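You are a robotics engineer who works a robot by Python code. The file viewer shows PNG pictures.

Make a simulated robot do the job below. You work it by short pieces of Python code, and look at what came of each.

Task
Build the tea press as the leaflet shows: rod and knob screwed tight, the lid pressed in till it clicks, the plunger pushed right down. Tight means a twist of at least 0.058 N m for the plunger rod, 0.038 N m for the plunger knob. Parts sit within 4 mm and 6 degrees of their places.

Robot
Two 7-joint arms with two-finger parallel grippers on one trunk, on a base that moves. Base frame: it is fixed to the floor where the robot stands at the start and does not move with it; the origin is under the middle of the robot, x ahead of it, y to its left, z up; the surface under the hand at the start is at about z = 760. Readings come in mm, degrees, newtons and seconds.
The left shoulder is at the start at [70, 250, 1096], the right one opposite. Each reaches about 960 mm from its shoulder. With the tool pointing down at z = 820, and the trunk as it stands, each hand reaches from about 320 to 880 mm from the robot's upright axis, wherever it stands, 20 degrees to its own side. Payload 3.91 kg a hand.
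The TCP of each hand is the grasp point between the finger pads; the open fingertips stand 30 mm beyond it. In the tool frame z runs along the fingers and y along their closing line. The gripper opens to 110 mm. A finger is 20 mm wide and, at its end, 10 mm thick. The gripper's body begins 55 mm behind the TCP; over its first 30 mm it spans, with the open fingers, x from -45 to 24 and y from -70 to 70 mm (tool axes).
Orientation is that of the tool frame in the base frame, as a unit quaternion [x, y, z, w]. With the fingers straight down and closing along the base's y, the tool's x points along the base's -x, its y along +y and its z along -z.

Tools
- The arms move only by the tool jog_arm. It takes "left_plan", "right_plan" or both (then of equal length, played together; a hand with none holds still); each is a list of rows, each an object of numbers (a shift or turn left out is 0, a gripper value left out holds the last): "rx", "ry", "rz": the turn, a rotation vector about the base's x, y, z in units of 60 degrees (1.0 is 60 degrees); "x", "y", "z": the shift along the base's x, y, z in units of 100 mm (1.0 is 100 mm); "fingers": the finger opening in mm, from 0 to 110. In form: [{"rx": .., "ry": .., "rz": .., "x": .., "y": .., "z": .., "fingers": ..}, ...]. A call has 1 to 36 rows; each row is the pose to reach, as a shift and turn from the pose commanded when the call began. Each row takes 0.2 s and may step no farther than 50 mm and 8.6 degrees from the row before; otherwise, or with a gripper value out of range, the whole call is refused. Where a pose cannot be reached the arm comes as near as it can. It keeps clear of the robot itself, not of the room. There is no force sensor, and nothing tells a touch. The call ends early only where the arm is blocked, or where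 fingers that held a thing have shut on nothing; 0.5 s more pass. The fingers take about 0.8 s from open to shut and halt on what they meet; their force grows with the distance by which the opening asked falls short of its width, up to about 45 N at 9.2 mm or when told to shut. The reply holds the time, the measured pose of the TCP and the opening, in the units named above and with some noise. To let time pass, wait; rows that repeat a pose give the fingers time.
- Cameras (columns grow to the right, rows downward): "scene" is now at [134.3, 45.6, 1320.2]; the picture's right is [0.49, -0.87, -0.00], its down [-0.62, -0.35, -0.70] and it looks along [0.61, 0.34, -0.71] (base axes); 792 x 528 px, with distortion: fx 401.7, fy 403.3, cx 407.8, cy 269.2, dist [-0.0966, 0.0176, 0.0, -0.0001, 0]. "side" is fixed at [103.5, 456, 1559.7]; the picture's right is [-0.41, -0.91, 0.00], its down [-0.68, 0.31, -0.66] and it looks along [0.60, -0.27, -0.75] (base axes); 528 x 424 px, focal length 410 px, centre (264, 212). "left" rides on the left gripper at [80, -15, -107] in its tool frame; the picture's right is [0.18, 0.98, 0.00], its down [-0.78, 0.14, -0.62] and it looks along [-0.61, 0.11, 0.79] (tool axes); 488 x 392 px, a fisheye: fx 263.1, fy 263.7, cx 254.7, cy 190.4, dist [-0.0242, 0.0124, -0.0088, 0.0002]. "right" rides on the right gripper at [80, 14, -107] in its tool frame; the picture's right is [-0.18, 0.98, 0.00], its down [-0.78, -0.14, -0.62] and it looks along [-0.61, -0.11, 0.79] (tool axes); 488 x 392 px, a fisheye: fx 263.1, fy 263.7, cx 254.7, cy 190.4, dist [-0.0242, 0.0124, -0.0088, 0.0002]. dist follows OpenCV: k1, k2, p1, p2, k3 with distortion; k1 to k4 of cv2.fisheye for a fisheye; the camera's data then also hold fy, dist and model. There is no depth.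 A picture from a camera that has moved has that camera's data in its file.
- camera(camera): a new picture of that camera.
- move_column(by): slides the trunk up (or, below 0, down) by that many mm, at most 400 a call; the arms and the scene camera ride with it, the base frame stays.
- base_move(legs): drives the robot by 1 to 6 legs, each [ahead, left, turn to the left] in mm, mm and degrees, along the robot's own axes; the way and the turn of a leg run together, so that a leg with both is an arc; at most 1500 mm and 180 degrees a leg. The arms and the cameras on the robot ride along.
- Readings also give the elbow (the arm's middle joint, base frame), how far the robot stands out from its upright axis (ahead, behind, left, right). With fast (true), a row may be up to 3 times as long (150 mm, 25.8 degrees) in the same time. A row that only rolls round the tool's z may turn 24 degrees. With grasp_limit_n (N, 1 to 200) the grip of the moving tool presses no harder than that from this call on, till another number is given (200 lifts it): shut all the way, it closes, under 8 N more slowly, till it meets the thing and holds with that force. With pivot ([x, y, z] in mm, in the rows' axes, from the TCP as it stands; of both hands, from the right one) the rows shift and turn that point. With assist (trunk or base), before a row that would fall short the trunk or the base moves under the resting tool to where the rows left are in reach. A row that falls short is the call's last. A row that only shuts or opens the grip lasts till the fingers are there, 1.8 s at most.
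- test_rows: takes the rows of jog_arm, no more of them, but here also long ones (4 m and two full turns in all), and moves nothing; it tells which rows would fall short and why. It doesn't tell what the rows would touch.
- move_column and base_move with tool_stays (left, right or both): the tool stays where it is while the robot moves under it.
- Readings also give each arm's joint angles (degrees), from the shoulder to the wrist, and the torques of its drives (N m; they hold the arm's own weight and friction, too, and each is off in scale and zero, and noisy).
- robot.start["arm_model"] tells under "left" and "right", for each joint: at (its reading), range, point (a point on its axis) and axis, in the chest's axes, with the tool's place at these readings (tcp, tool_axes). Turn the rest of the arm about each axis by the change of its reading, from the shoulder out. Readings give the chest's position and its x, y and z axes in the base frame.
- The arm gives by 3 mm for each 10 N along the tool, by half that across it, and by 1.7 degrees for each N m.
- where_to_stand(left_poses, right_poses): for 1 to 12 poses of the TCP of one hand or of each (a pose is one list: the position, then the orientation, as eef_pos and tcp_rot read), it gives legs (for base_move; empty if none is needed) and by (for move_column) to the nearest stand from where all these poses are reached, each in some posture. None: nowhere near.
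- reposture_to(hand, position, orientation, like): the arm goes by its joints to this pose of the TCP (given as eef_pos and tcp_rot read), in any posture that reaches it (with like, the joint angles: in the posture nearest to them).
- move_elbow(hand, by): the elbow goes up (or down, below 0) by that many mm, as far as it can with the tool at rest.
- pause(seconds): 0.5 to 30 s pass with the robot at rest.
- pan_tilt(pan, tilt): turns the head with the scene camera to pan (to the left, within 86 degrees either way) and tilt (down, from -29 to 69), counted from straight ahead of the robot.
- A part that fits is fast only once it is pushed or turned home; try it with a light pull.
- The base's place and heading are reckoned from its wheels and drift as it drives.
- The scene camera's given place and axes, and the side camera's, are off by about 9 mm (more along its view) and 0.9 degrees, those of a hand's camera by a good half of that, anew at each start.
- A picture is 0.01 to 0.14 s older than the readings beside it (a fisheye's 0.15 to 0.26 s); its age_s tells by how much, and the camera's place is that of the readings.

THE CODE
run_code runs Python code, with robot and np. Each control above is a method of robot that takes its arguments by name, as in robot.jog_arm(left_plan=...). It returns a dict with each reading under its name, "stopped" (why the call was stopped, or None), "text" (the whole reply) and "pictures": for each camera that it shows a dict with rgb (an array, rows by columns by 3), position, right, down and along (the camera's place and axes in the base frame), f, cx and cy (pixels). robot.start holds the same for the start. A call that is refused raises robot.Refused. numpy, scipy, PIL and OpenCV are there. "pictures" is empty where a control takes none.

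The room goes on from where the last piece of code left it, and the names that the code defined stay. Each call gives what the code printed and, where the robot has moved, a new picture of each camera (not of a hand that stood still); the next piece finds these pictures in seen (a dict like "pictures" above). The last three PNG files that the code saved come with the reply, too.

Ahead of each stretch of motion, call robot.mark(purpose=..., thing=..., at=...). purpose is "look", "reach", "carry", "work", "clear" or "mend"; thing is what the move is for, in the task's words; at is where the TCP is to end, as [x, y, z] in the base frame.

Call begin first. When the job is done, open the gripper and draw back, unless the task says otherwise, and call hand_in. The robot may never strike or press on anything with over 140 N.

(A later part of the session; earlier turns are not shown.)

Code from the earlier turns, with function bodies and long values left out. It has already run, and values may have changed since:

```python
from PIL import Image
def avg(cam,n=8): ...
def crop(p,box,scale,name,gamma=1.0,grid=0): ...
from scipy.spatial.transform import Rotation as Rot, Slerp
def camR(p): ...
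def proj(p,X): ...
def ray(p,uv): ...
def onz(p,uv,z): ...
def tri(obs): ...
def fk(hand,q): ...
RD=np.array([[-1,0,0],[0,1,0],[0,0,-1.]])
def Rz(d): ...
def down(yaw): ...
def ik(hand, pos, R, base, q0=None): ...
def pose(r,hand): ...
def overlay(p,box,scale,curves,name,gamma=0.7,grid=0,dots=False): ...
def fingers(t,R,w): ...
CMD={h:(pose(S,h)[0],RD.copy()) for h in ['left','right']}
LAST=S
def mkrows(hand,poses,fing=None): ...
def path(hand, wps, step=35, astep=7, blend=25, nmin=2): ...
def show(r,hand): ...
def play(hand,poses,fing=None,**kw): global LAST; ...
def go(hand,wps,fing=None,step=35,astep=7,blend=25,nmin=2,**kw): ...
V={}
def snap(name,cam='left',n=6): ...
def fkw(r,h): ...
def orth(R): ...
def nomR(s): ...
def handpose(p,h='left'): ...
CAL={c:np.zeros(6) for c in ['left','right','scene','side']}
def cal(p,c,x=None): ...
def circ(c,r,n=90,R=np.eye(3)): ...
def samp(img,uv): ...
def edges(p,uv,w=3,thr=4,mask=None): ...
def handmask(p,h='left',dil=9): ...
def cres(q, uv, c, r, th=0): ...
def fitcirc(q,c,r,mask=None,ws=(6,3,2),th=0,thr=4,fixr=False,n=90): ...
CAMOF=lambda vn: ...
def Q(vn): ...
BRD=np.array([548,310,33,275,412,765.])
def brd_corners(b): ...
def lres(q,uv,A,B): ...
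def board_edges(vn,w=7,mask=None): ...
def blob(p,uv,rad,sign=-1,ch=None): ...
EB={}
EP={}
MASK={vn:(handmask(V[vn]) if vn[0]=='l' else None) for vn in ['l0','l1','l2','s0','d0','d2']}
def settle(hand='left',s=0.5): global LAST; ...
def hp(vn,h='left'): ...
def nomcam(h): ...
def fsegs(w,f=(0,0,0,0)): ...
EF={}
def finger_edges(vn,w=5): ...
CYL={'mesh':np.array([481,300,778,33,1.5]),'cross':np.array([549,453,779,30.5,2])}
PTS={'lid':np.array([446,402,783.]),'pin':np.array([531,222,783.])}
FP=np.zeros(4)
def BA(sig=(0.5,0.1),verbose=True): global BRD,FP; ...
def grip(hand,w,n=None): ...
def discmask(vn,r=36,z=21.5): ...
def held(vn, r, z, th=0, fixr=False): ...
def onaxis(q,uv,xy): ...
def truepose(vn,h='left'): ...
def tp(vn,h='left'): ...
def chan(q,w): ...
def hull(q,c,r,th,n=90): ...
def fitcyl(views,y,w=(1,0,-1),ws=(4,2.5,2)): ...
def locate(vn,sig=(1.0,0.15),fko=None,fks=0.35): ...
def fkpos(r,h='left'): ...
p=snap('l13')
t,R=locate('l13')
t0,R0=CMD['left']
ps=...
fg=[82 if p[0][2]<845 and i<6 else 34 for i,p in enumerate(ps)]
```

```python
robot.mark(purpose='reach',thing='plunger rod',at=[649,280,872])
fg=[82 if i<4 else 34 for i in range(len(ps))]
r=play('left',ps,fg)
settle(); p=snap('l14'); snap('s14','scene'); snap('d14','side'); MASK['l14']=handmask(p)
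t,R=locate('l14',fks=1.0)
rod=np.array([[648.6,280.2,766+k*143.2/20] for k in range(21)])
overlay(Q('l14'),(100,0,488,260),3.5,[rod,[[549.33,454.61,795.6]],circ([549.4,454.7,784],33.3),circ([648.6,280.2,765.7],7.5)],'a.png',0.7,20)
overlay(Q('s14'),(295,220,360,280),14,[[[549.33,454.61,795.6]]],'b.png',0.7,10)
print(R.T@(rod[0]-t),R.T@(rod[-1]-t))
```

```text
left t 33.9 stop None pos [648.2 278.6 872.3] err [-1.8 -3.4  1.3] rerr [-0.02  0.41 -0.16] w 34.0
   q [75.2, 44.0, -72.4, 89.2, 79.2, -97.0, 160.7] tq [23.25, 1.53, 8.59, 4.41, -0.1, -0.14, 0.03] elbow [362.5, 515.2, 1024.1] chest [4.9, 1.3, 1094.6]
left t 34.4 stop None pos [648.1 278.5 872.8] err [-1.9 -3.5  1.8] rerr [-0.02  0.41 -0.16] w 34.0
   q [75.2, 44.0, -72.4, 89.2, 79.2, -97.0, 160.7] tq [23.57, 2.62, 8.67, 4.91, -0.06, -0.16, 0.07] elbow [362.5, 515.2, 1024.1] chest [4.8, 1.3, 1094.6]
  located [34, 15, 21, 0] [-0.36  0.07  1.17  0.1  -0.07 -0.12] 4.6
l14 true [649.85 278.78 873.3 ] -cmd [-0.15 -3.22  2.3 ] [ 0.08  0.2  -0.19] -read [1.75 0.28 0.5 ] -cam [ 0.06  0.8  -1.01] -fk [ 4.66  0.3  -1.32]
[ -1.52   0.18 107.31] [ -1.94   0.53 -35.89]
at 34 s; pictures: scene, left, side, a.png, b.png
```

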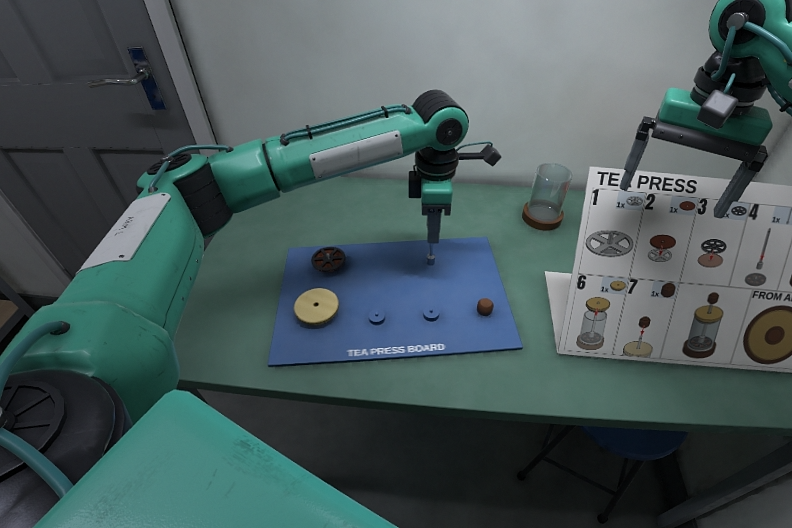

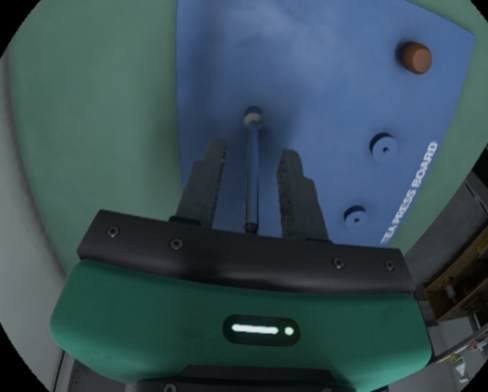

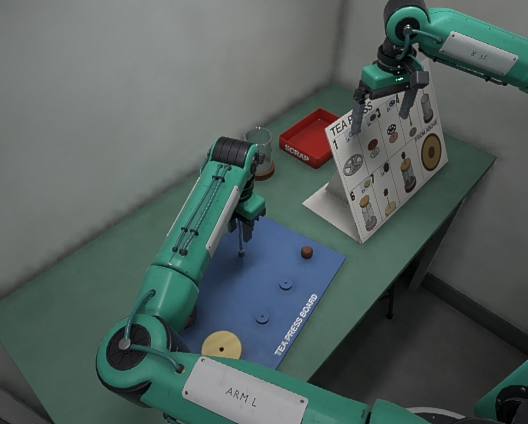

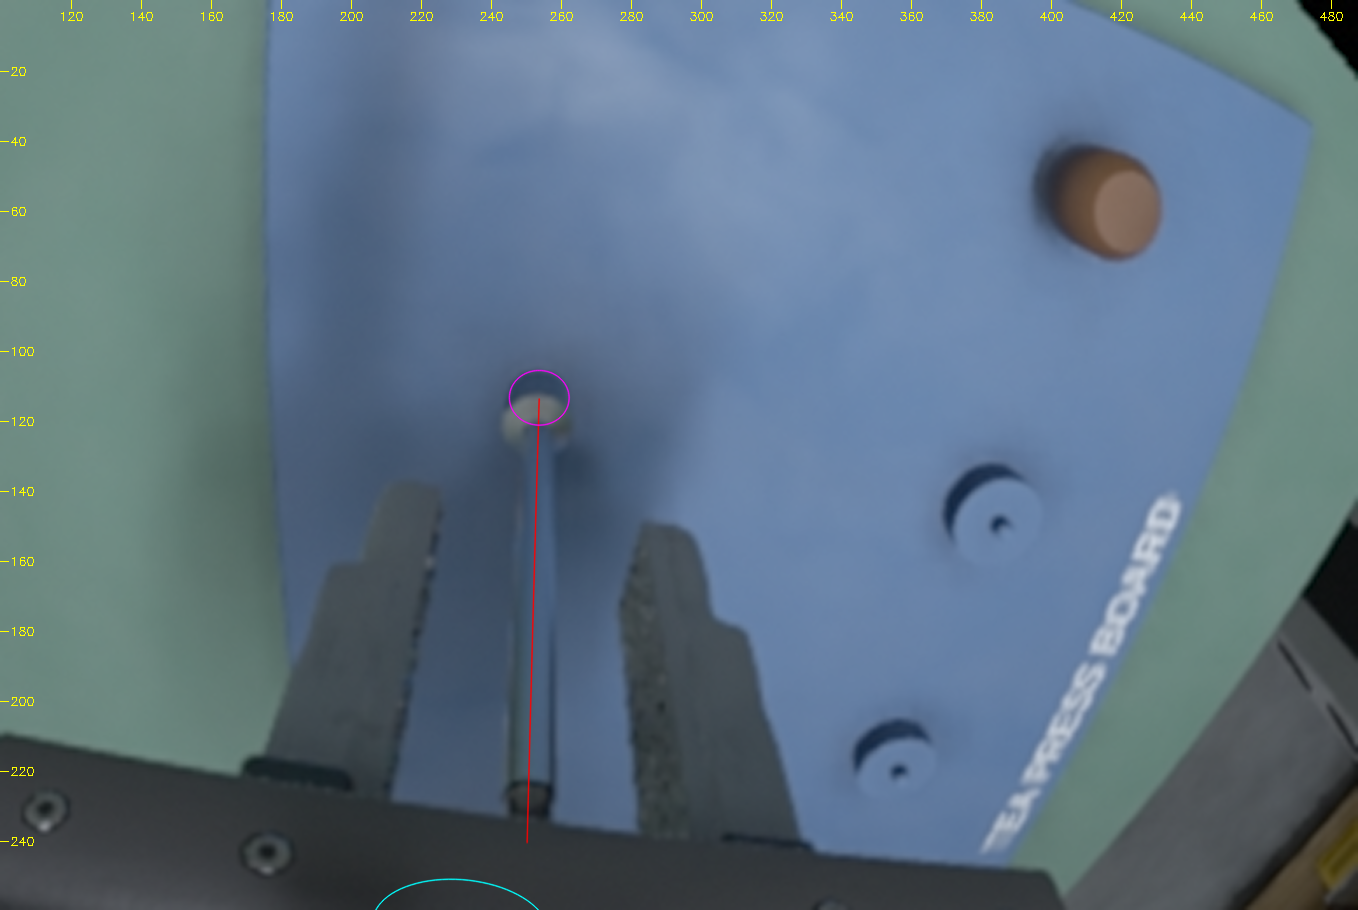

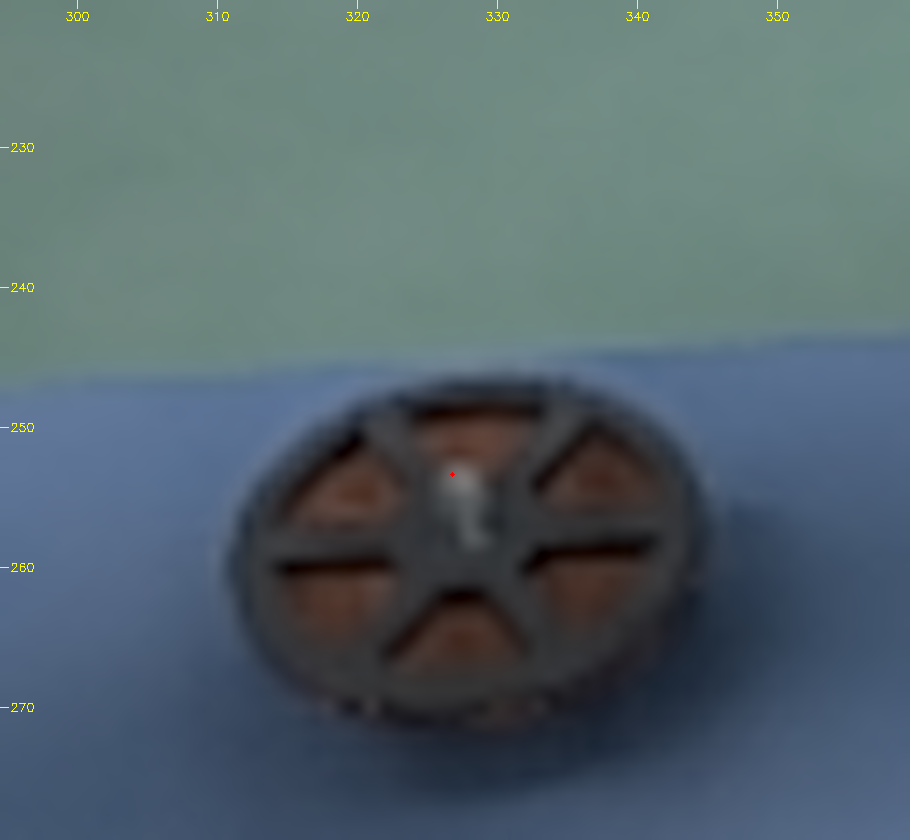

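```python
for vn in ['l11','l13']: EB.pop(vn,None)
EF['l14']=finger_edges('l14',3)
PTS['collar']=np.array([648.5,280.2,783.1])
for vn,uv in [('s0',(430.6,256.3)),('l0',(196.1,135.2)),('d0',(240.7,250.3))]: EP[vn,'collar']=np.array(uv)
BA((0.7,0.12),verbose=False)
print(CAL,BRD,CYL,PTS,FP)
for vn in ['l0','l2','l3','l4','l5','l6','l8','l9','l10','l14']: tp(vn)
t,R=truepose('l14'); print(R.T@(PTS['collar']-t))
X=tri([(Q('s0'),np.array((433.5,203.5))),(Q('l0'),np.array((175.7,183))),(Q('d5'),np.array((238,214)))])[0]; print(X,R.T@(X-t))
c=PTS['collar']
overlay(Q('l14'),(230,95,280,145),16,[circ(c,7.8),circ([c[0],c[1],BRD[5]],7.8)],'a.png',0.7,10)
```

```text
{'left': array([ 2.8 , -0.01, -4.51, -0.19, -0.35, -0.37]), 'right': array([0., 0., 0., 0., 0., 0.]), 'scene': array([-1.69, -2.17, -7.2 , -0.14,  0.27,  0.59]), 'side': array([-4.95,  0.96,  9.87,  0.01, -0.27, -0.04])} [546.68 308.78  33.15 279.1  418.95 765.7 ] {'mesh': array([480.66, 301.07, 777.41,  33.71,   0.  ]), 'cross': array([549.36, 454.6 , 779.21,  31.  ,   0.  ])} {'lid': array([444.49, 402.8 , 784.82]), 'pin': array([532.43, 221.36, 781.92]), 'collar': array([648.28, 280.02, 783.24])} [ 0.31 -0.45  0.08  0.84]
l0 true [ 537.09  354.52 1041.75] -cmd [-0.61  0.52  0.45] [-0.03  0.03 -0.04] -read [-0.61  0.52  0.45] -cam [0.26 0.35 0.5 ] -fk [ 3.37  1.34 -3.08]
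l2 true [482.88 298.68 833.23] -cmd [ 0.88 -1.32  3.23] [ 0.    0.25 -0.3 ] -read [0.58 0.38 0.73] -cam [ 0.48 -0.95 -0.24] -fk [ 3.57  1.11 -2.25]
l3 true [478.74 300.47 800.39] -cmd [-0.76 -1.33  0.89] [-0.02  0.26 -0.3 ] -read [-0.36 -0.93  0.39] -cam [-1.24  0.02 -0.03] -fk [ 4.05  1.32 -2.01]
l4 true [479.2 301.  800.6] -cmd [-0.3 -0.8  1.1] [-0.09  0.16  0.14] -read [-0.2 -0.6  0.5] -cam [0.8  0.84 0.24] -fk [ 3.5   0.97 -2.1 ]
l5 true [573.66 469.02 867.17] -cmd [-1.34 -1.98  2.17] [-0.18  0.12  0.11] -read [-0.74 -0.78  1.27] -cam [-0.31 -0.31 -0.18] -fk [ 3.93  0.38 -1.93]
l6 true [547.4  454.18 824.54] -cmd [-2.1  -1.42  2.24] [-0.06  0.08  0.13] -read [-0.5   0.48  0.54] -cam [-0.22  0.03 -0.05] -fk [ 4.03  1.01 -1.94]
l8 true [530.   219.92 802.64] -cmd [-2.6  -2.68  1.64] [-0.24  0.15  0.04] -read [-0.3   1.22  0.24] -cam [ 0.6   0.87 -0.98] -fk [ 3.69  0.07 -2.85]
l9 true [532.98 221.72 802.48] -cmd [-1.32 -2.18  1.48] [-0.34  0.17  0.06] -read [-1.02  1.72  0.18] -cam [-0.2   0.27  0.84] -fk [ 2.69 -0.14 -3.43]
l10 true [550.42 457.19 826.1 ] -cmd [-1.41  0.78  1.81] [-0.2   0.18  0.08] -read [ 0.32 -0.01  1.2 ] -cam [0.18 0.03 0.12] -fk [ 3.56  0.84 -2.45]
l14 true [650.08 278.53 873.58] -cmd [ 0.08 -3.47  2.58] [ 0.11  0.27 -0.26] -read [1.98 0.03 0.78] -cam [ 0.29  0.55 -0.73] -fk [ 4.89  0.04 -1.05]
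[-1.8   0.6  90.36]
[649.07 279.7  909.22] [ -1.64   0.47 -35.63]
at 34 s; pictures: a.png
```

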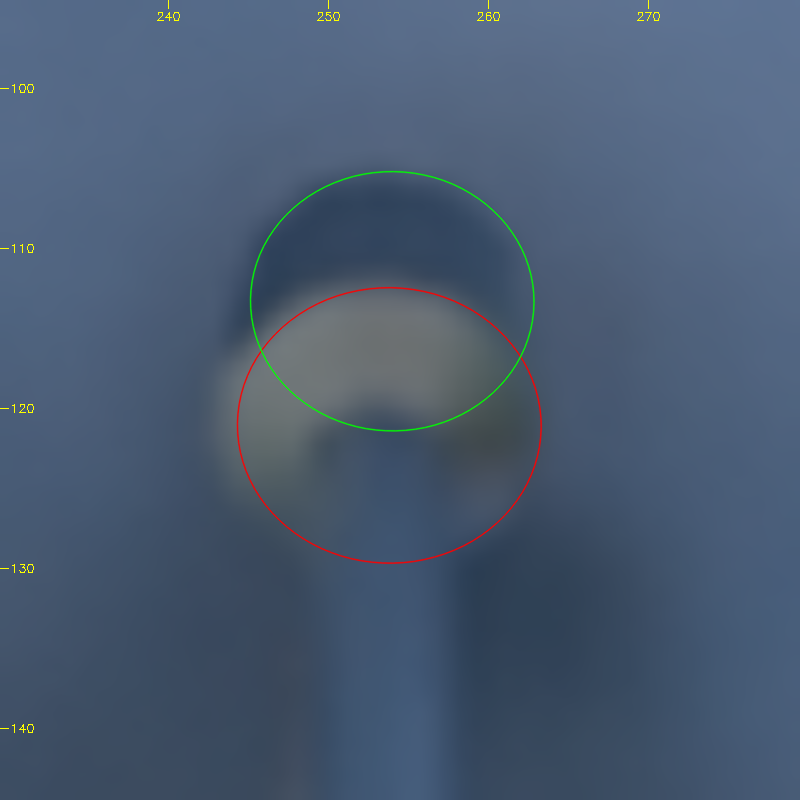

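```python
def toolcam(vn,h='left'):
    q=cal(nomcam(h),h); q['rgb']=V[vn]['rgb']
    for k in ['position','right','down','along']: q[k]=RD@q[k]
    return q
def collar(vn,z=91.0,c0=(0,0),r=8.1):
    q=toolcam(vn); m=np.zeros(q['rgb'].shape[:2],np.uint8); u=proj(q,[[-c0[0],c0[1],-z]])[0]
    m[int(u[1]):,int(u[0])-5:int(u[0])+7]=1
    c,rr,e,er=fitcirc(chan(q,(1,0,-1)),[-c0[0],c0[1],-z],r,m,ws=(3.5,2.5,2),n=50); return RD@c,rr,er,e
print(collar('l14',91,(-1.7,0))[:3])
t0,R0=CMD['left']; t1=t0+[-0.45,0.8,0]
r=play('left',[(t1,R0)]*3,[22,13,0],grasp_limit_n=25)
p=snap('l15'); MASK['l15']=handmask(p); t,R=locate('l15',fks=1.0)
c=collar('l15',t[2]-782.6); print(c[:3],R.T@(X-t))
overlay(toolcam('l15'),(200,90,310,245),7,[c[3]],'a.png',0.7,10,dots=True)
```

```text
(array([-2.04, -0.28, 91.  ]), np.float64(8.125691985576664), np.float64(0.11193448127851044))
left t 35.9 stop None pos [649.2 281.5 872. ] err [-0.35 -1.3   1.  ] rerr [-0.24  0.28 -0.26] w 6.1
   q [75.0, 44.2, -72.3, 89.2, 79.3, -96.9, 160.5] tq [22.65, 1.89, 8.53, 4.14, -0.09, -0.35, 0.05] elbow [358.3, 515.1, 1025.1] chest [4.7, 1.3, 1094.6]
  located [35, 14, 28, 0] [ 0.35 -0.05  0.44  0.05  0.02 -0.01] 2.1
l15 true [649.49 281.   872.04] -cmd [-0.06 -1.8   1.04] [-0.25  0.33 -0.21] -read [ 0.29 -0.5   0.04] -cam [-0.4  -0.14 -0.46] -fk [ 4.97  0.91 -1.37]
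(array([ 0.1 , -0.32, 89.44]), np.float64(8.04379829083746), np.float64(0.0975774029595982)) [  1.     1.25 -37.17]
at 36 s; pictures: scene, left, side, a.png
```

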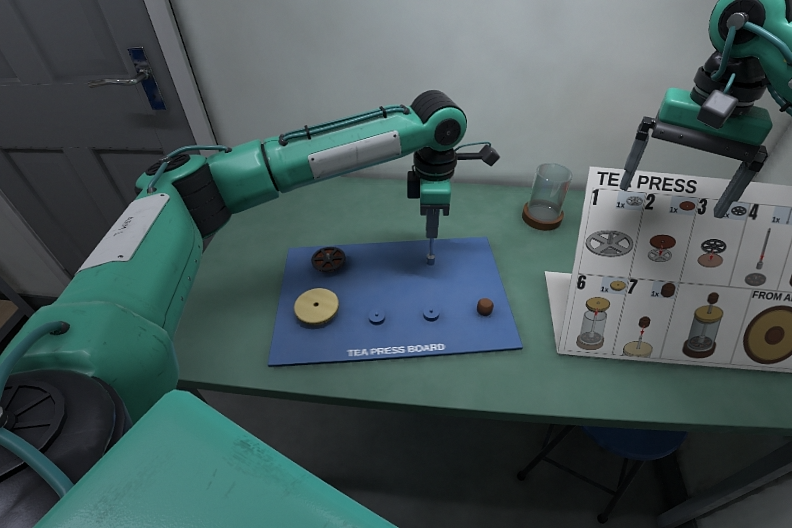

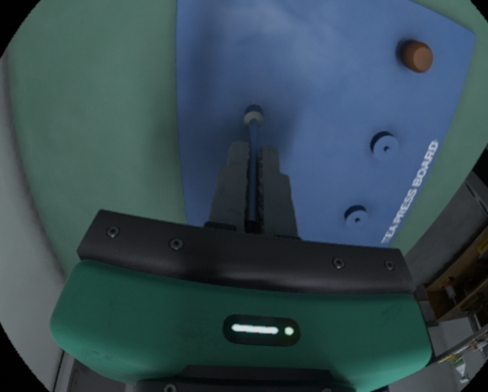

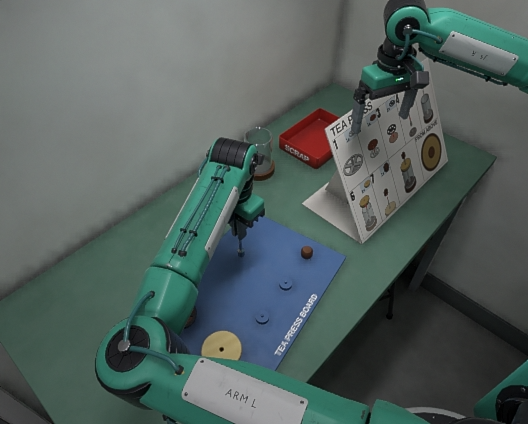

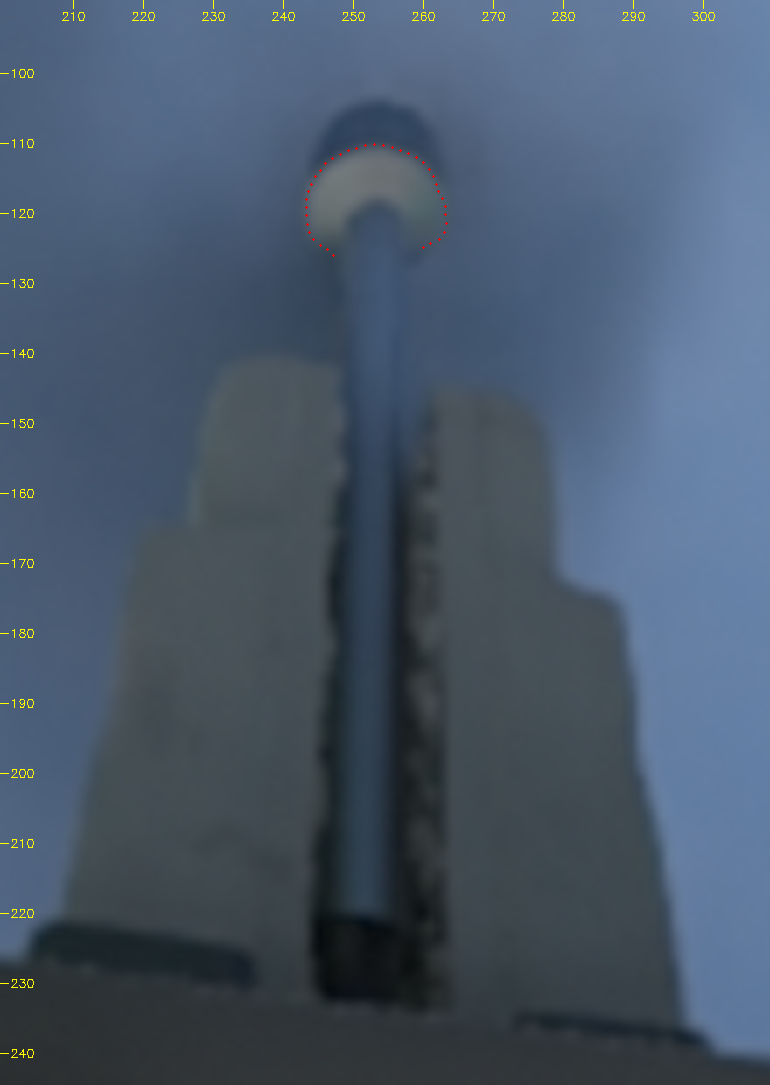

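```python
robot.mark(purpose='carry',thing='plunger rod',at=[549.4,454.6,900])
t0,R0=CMD['left']; Y0=132
r=go('left',[(t0+[0,0,55],R0),((600,368,945),down(125)),((550.6,454.6,940),down(Y0)),((550.6,454.6,914),down(Y0))],None,step=25,blend=16)
settle(); p=snap('l16'); snap('s16','scene'); snap('d16','side'); MASK['l16']=handmask(p)
t,R=locate('l16',fks=1.0); c=collar('l16',89.4); print(c[:3]); print('bottom',t+R@[0.1,-0.3,106.3])
overlay(Q('l16'),(195,55,315,175),8,[[[549.33,454.61,795.6]],circ([549.4,454.7,784],33.3),circ([0.1,-0.3,89.4],8.05)@R.T+t],'a.png',0.7,10)
overlay(Q('s16'),(295,205,360,280),14,[[[549.33,454.61,795.6]],circ([0.1,-0.3,106.3],8.05)@R.T+t],'b.png',0.7,10)
crop(V['s16'],(400,235,465,285),14,'c.png',0.7,10)
```

```text
left t 39.4 stop None pos [548.8 453.6 916.3] err [-1.8 -1.   2.3] rerr [ 0.09  0.21 -0.05] w 6.1
   q [73.7, 70.2, -67.8, 102.1, 85.8, -97.8, 162.6] tq [14.71, 4.4, 9.05, 3.56, -0.23, -0.06, 0.0] elbow [218.5, 621.1, 1061.7] chest [5.1, 2.0, 1096.8]
left t 39.9 stop None pos [548.9 453.8 915.8] err [-1.7 -0.8  1.8] rerr [ 0.09  0.21 -0.05] w 6.1
   q [73.7, 70.2, -67.8, 102.1, 85.8, -97.8, 162.6] tq [15.77, 4.2, 8.97, 3.25, -0.08, -0.18, 0.1] elbow [218.5, 621.1, 1061.7] chest [5.0, 1.9, 1096.8]
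  located [34, 0, 21, 28] [ 0.53 -0.21  0.83  0.09  0.01 -0.04] 4.3
l16 true [550.04 453.02 916.48] -cmd [-0.56 -1.58  2.48] [ 0.1  -0.02  0.02] -read [ 1.14 -0.78  0.68] -cam [-0.47 -0.32 -0.91] -fk [ 4.46  0.97 -3.71]
(array([ 0.51, -0.51, 89.4 ]), np.float64(7.85952863910241), np.float64(0.2527677162979154))
bottom [550.36 453.33 810.18]
at 40 s; pictures: scene, left, side, a.png, b.png, c.png
```

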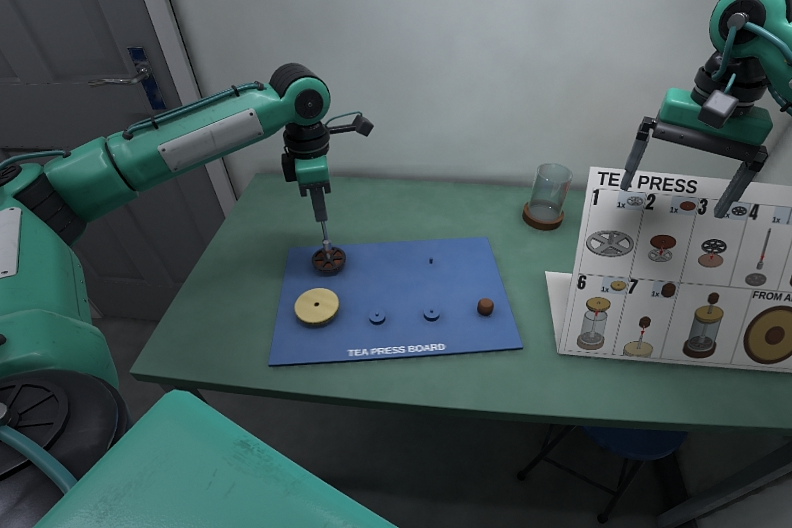

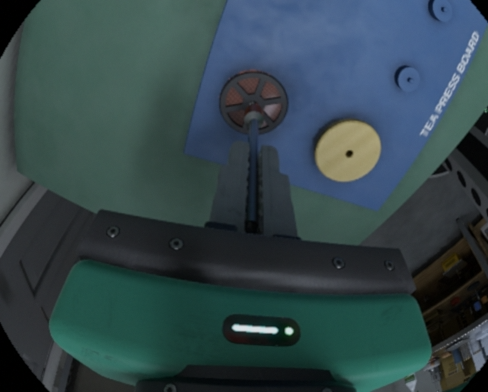

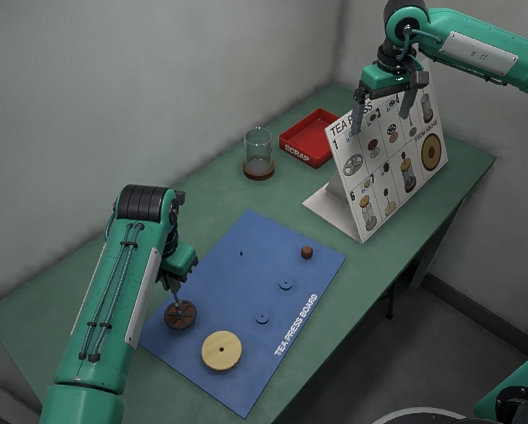

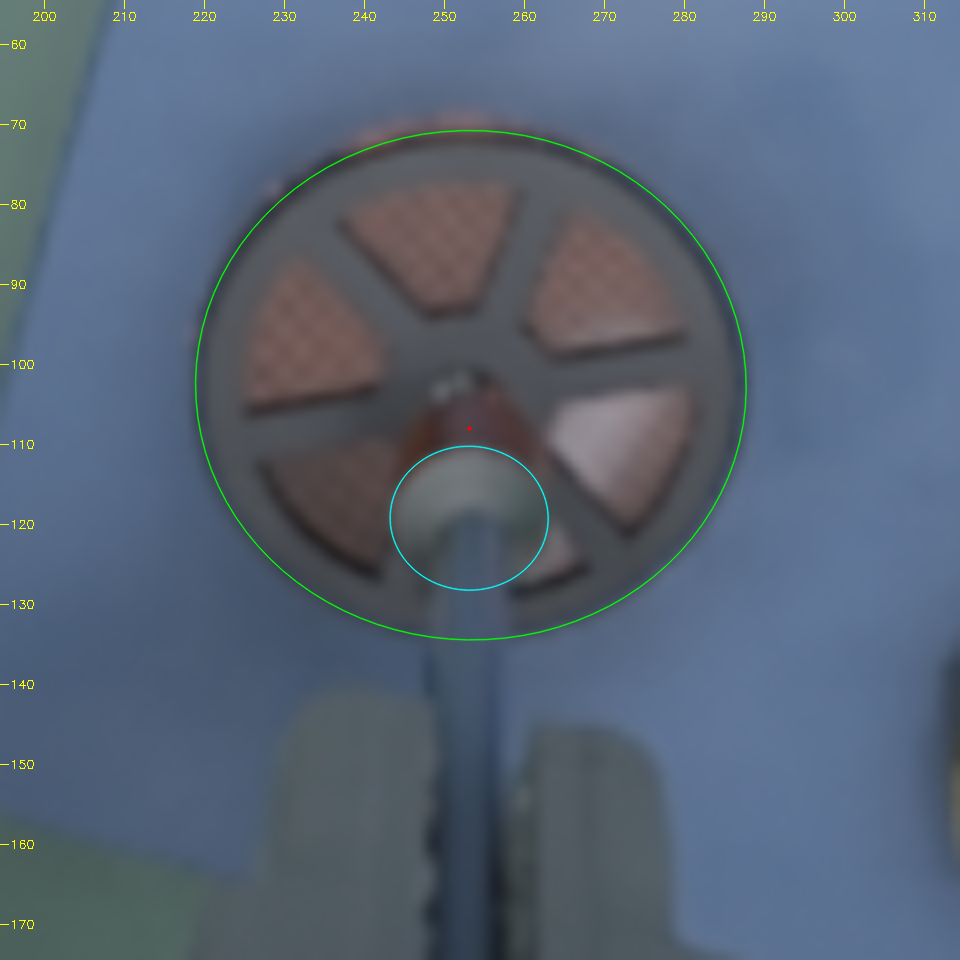

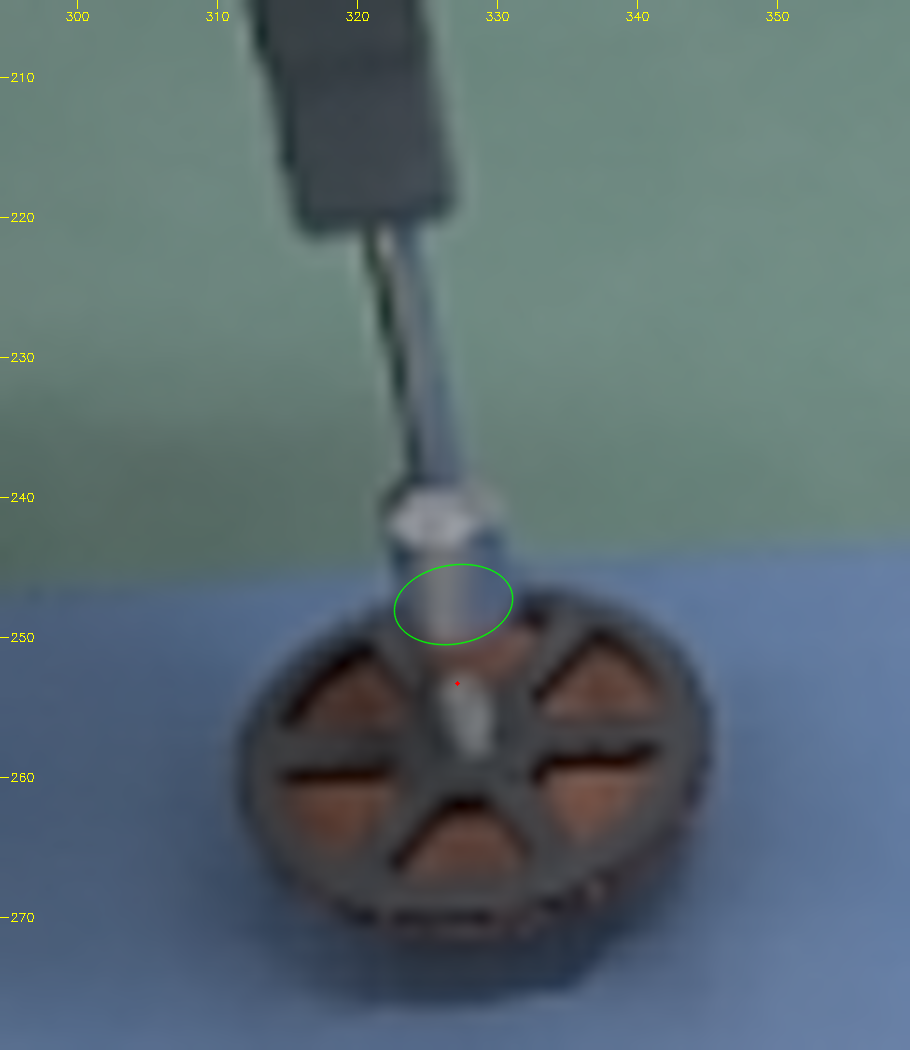

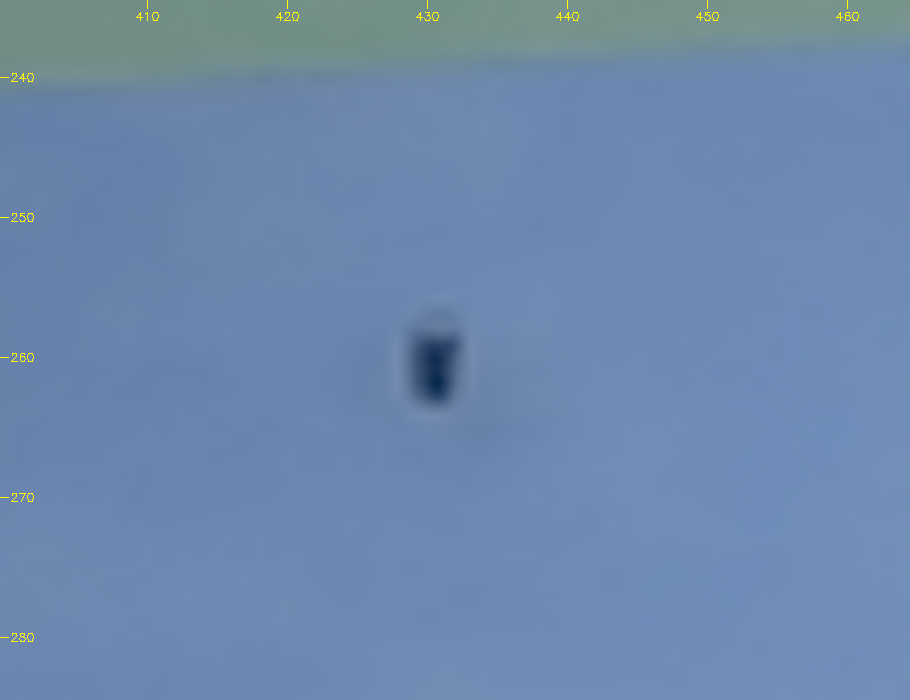

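```python
t0,R0=CMD['left']
r=go('left',[(t0+[-0.5,0.6,-12],R0)],None,step=5)
def rodcheck(n,pause=True):
    if pause: settle()
    l,s='l%d'%n,'s%d'%n
    p=snap(l); snap(s,'scene'); MASK[l]=handmask(p)
    u=proj(cal(p,'left'),PTS['lid'])[0]
    if 10<u[0]<478 and 10<u[1]<380 and MASK[l][int(u[1]),int(u[0])]==0: EP[l,'lid']=blob(p,u,6)
    t,R=locate(l,fks=1.0); c=collar(l,89.4); print(c[:3]); print('bottom',t+R@[0.1,-0.3,106.3])
    a=overlay(Q(l),(195,55,315,175),7,[circ([549.4,454.7,784],33.3)],None,0.7,10)
    b=overlay(Q(s),(298,220,358,280),14,[[[549.33,454.61,795.6]]],None,0.7,10)
    Image.fromarray(np.hstack([a,b])).save('a.png'); return t,R
rodcheck(17)
```

```text
left t 40.9 stop None pos [548.6 454.4 904.9] err [-1.5 -0.8  2.9] rerr [ 0.15  0.06 -0.05] w 6.1
   q [72.4, 70.4, -68.2, 102.1, 85.1, -96.3, 162.3] tq [15.39, 3.79, 8.93, 3.31, -0.01, -0.25, 0.04] elbow [217.5, 623.2, 1055.7] chest [5.0, 2.0, 1096.8]
left t 41.4 stop None pos [548.5 454.3 904.9] err [-1.6 -0.9  2.9] rerr [ 0.09  0.21 -0.05] w 6.1
   q [72.4, 70.4, -68.2, 102.1, 85.1, -96.3, 162.3] tq [15.84, 4.62, 9.45, 3.22, -0.12, -0.2, 0.07] elbow [217.5, 623.2, 1055.7] chest [5.0, 1.9, 1096.8]
  located [33, 0, 20, 29] [ 0.53  0.53 -0.63  0.08  0.01 -0.1 ] 5.3
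l17 true [549.99 454.26 903.8 ] -cmd [-0.11 -0.94  1.8 ] [0.18 0.03 0.02] -read [ 1.49 -0.04 -1.1 ] -cam [-0.25 -0.52  0.7 ] -fk [ 4.86  0.88 -3.15]
(array([ 0.16, -0.34, 89.4 ]), np.float64(8.112591531492338), np.float64(0.20598380630794147))
bottom [550.22 454.71 797.51]
at 41 s; pictures: scene, left, side, a.png
```

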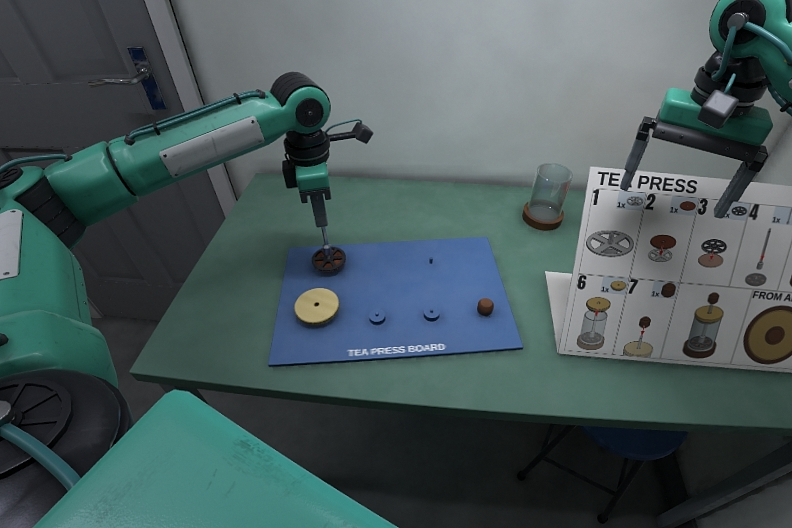

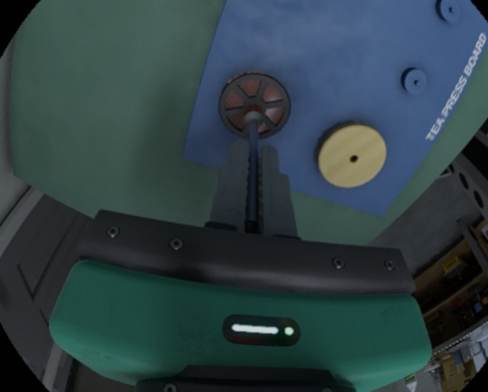

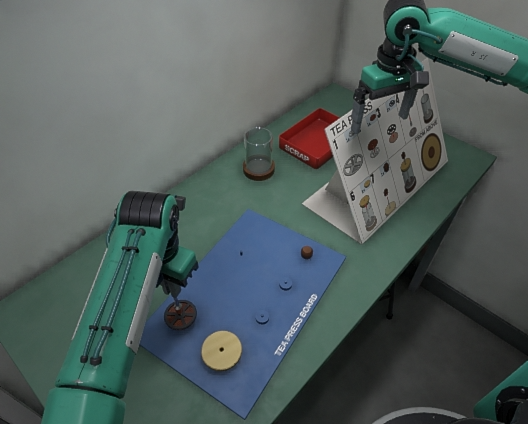

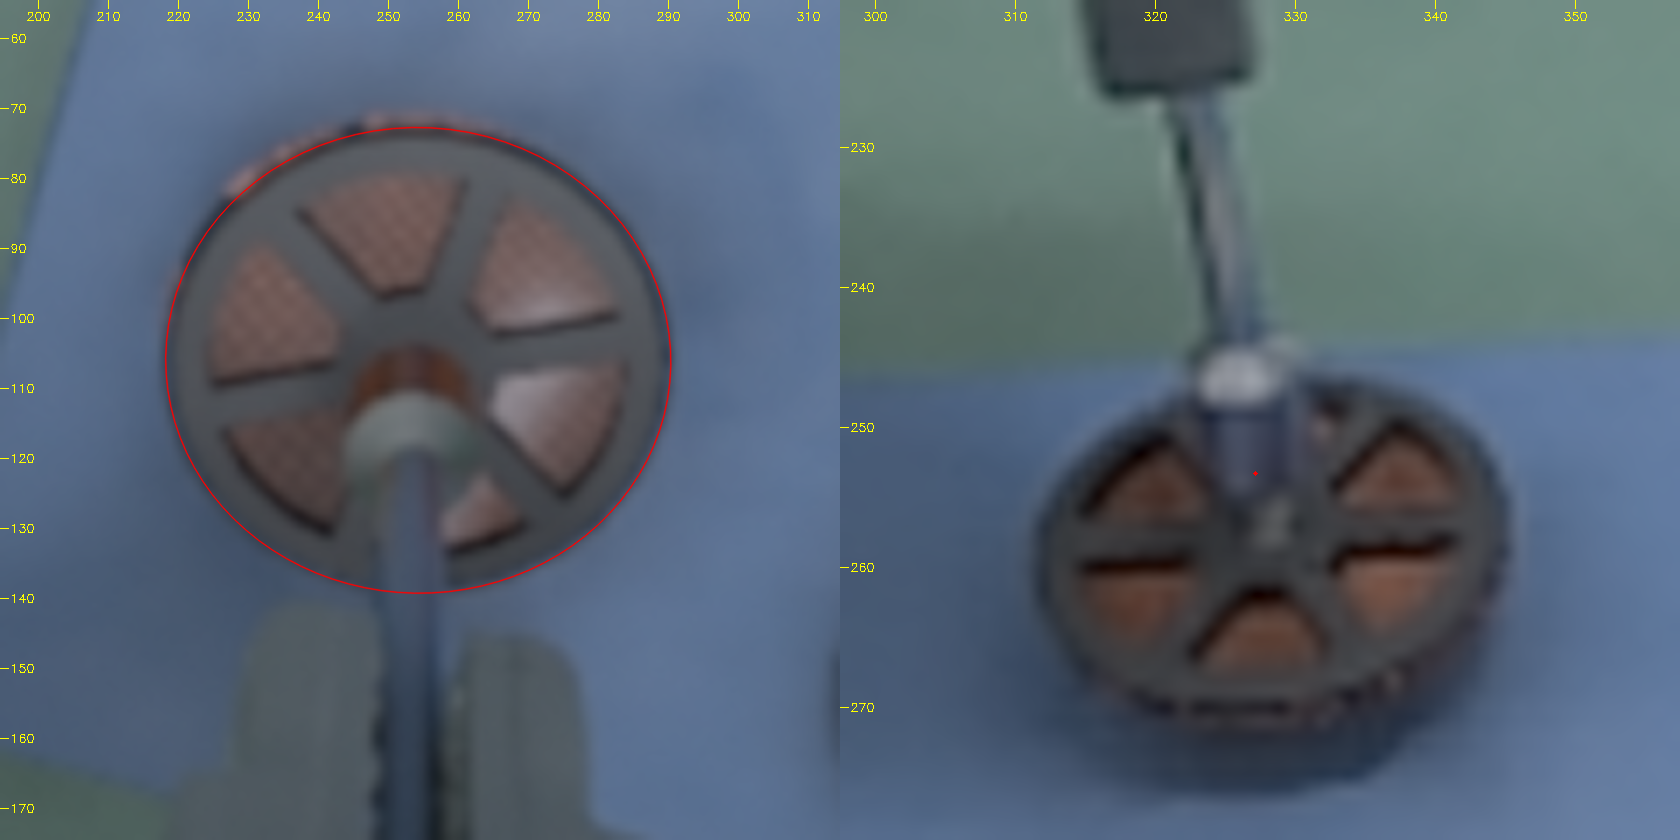

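```python
def jac(r,h):
    q=np.array(r[h+'_joint angles']); t,R,_=fk(h,q); J=np.zeros((6,7))
    for i in range(7):
        d=np.zeros(7); d[i]=0.01; t2,R2,_=fk(h,q+d); J[:3,i]=(t2-t)/1000/np.radians(.01); J[3:,i]=Rot.from_matrix(R2@R.T).as_rotvec()/np.radians(.01)
    return J,R
def force(r,ref,h='left',tip=106):
    J,R=jac(r,h); off=R[:,2]*tip/1000; Jv=J[:3]+np.cross(J[3:].T,off).T
    w=1/np.array([.5,.4,.3,.35,.07,.06,.07]); dt=np.array(r[h+'_joint torques'])-ref
    return np.array(r['chest axes']).T@np.linalg.lstsq(-Jv.T*w[:,None],dt*w,rcond=None)[0]
REF=np.mean([[14.71,4.4,9.05,3.56,-0.23,-0.06,0.0],[15.77,4.2,8.97,3.25,-0.08,-0.18,0.1],[15.39,3.79,8.93,3.31,-0.01,-0.25,0.04],[15.84,4.62,9.45,3.22,-0.12,-0.2,0.07]],0)
t0,R0=CMD['left']
r=play('left',[(t0+[-0.5,-0.1,dz],R0) for dz in(-1.2,-3,-5,-7)]); print(force(r,REF))
rodcheck(18); print(force(LAST,REF))
```

```text
left t 42.6 stop None pos [547.6 455.6 895.6] err [-2.   0.5  0.6] rerr [ 0.09  0.21 -0.05] w 6.1
   q [71.7, 70.5, -68.4, 102.1, 84.7, -95.5, 162.2] tq [15.34, 4.53, 9.17, 3.38, -0.02, -0.14, 0.1] elbow [217.1, 622.5, 1058.1] chest [5.1, 2.0, 1096.8]
[ 0.07  0.25 -0.14]
left t 43.1 stop None pos [547.7 455.5 895.9] err [-1.9  0.4  0.9] rerr [ 0.09  0.21 -0.05] w 6.1
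   q [71.7, 70.5, -68.3, 102.1, 84.7, -95.5, 162.2] tq [15.86, 4.43, 9.48, 3.78, -0.17, -0.23, 0.12] elbow [216.7, 619.0, 1054.2] chest [5.0, 1.9, 1096.8]
  located [32, 0, 20, 30] [-0.49 -0.42  0.87  0.08 -0.08 -0.1 ] 5.9
l18 true [549.27 455.01 896.82] -cmd [-0.33 -0.09  1.82] [ 0.16  0.01 -0.03] -read [ 1.57 -0.49  0.92] -cam [ 0.37  0.58 -1.04] -fk [ 4.16  0.92 -3.79]
(array([ 0.2, -0.1, 89.4]), np.float64(8.392023453255446), np.float64(0.17452248917997348))
bottom [549.54 455.42 790.52]
[ 0.1 -0.2 -1.1]
at 43 s; pictures: scene, left, side, a.png
```

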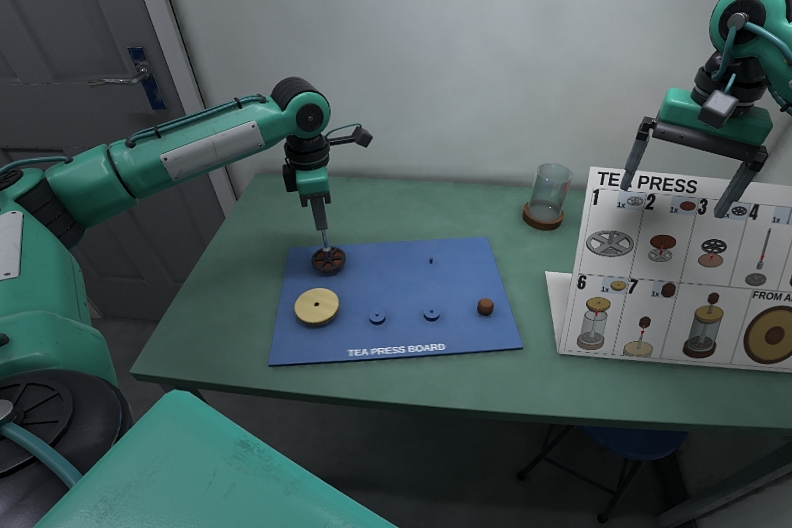

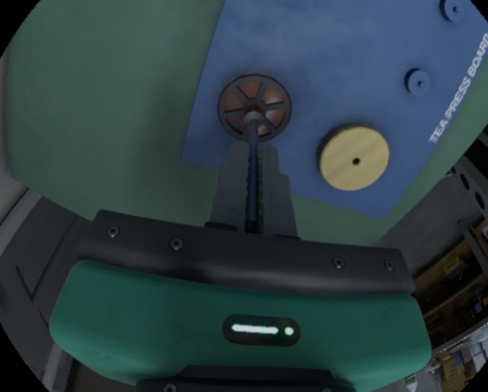

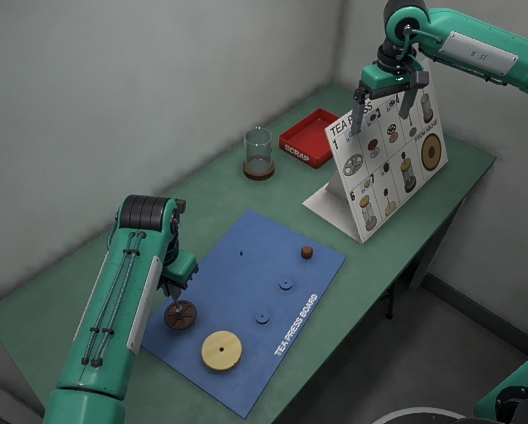

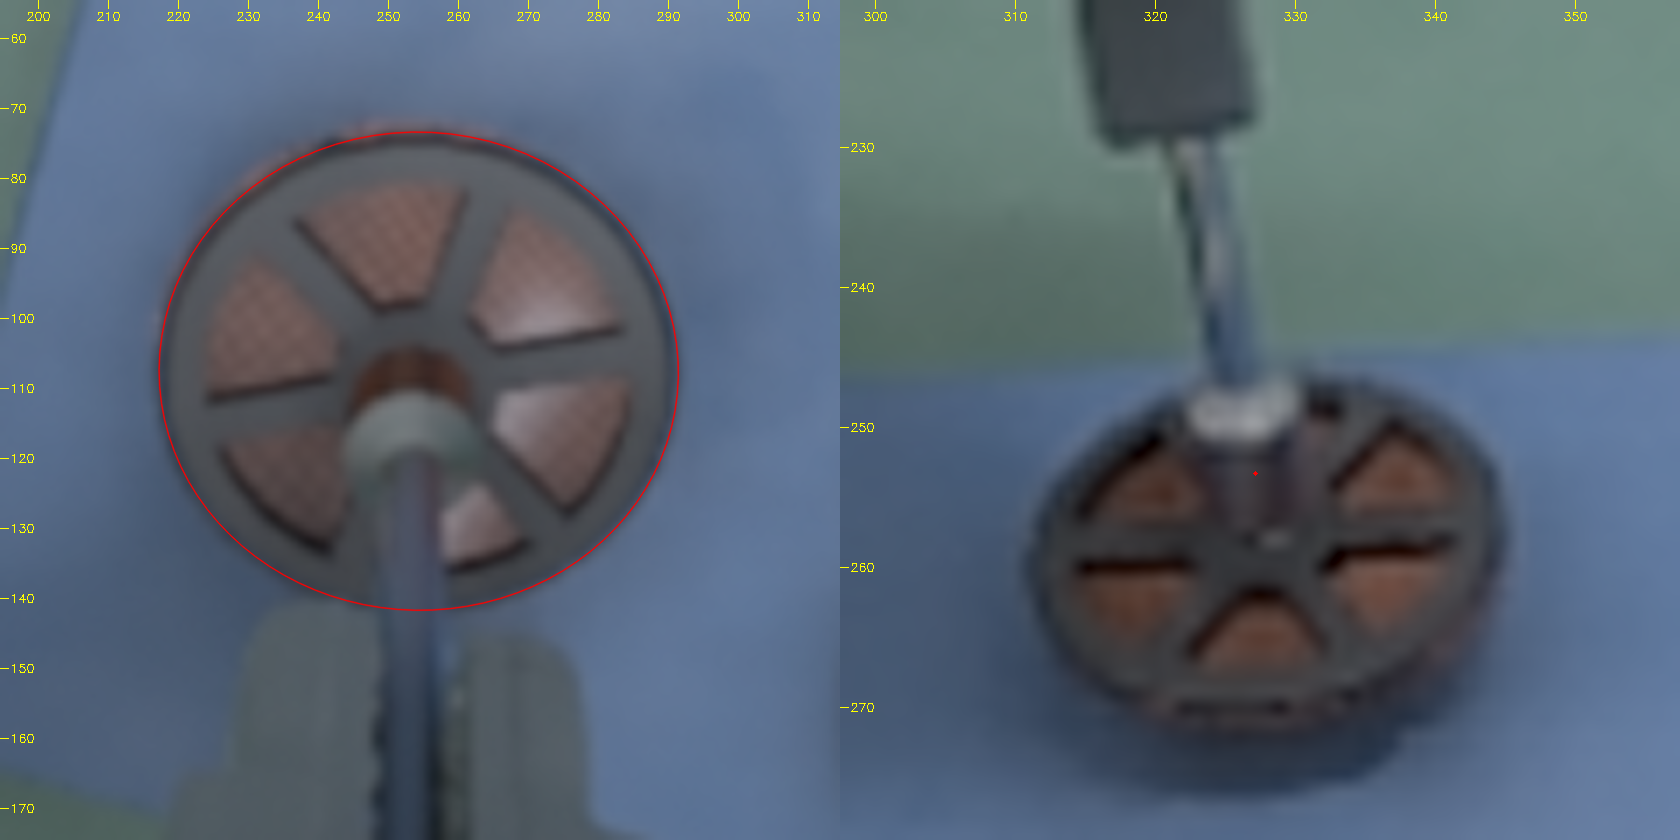

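```python
REF=(REF*4+np.array([15.34,4.53,9.17,3.38,-0.02,-0.14,0.1])+np.array(LAST['left_joint torques']))/6
t0,R0=CMD['left']
r=play('left',[(t0+[0,-0.3,dz],R0) for dz in(-1.5,-3,-4.2)]); F=force(r,REF); print(F,fkpos(r))
if F[2]<2.5:
    t0,R0=CMD['left']; r=play('left',[(t0+[0,0,dz],R0) for dz in(-1.2,-2.4)]); F=force(r,REF); print(F,fkpos(r))
rodcheck(19); print(force(LAST,REF))
```

```text
left t 43.9 stop None pos [548.1 452.9 895.4] err [-1.5 -1.9  4.6] rerr [ 0.15  0.06 -0.05] w 6.1
   q [71.5, 70.5, -68.4, 102.0, 84.6, -95.1, 162.1] tq [13.35, 4.36, 7.51, 3.01, -0.07, -0.12, 0.03] elbow [216.8, 620.1, 1054.7] chest [4.1, 1.2, 1096.3]
[-0.13  0.08  4.45] [544.92 453.69 898.27]
left t 44.4 stop None pos [548.3 453.  895.4] err [-1.3 -1.8  4.6] rerr [ 0.05  0.1  -0.05] w 6.1
   q [71.5, 70.4, -68.4, 101.9, 84.7, -95.2, 162.0] tq [13.09, 4.35, 7.03, 3.23, -0.14, -0.12, 0.1] elbow [216.8, 620.1, 1054.7] chest [4.2, 1.2, 1096.1]
  located [31, 0, 20, 29] [ 0.45 -0.35 -0.86  0.04 -0.08 -0.  ] 5.7
l19 true [549.7  454.72 894.99] -cmd [ 0.1  -0.08  4.19] [ 0.1  -0.05 -0.02] -read [ 1.4   1.72 -0.41] -cam [ 0.54 -0.75  0.39] -fk [ 4.56  1.51 -2.81]
(array([ 0.03,  0.47, 89.4 ]), np.float64(8.776179660590241), np.float64(0.23802996326190126))
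bottom [550.07 455.04 788.69]
[-0.22 -0.08  5.47]
at 44 s; pictures: scene, side, a.png
```

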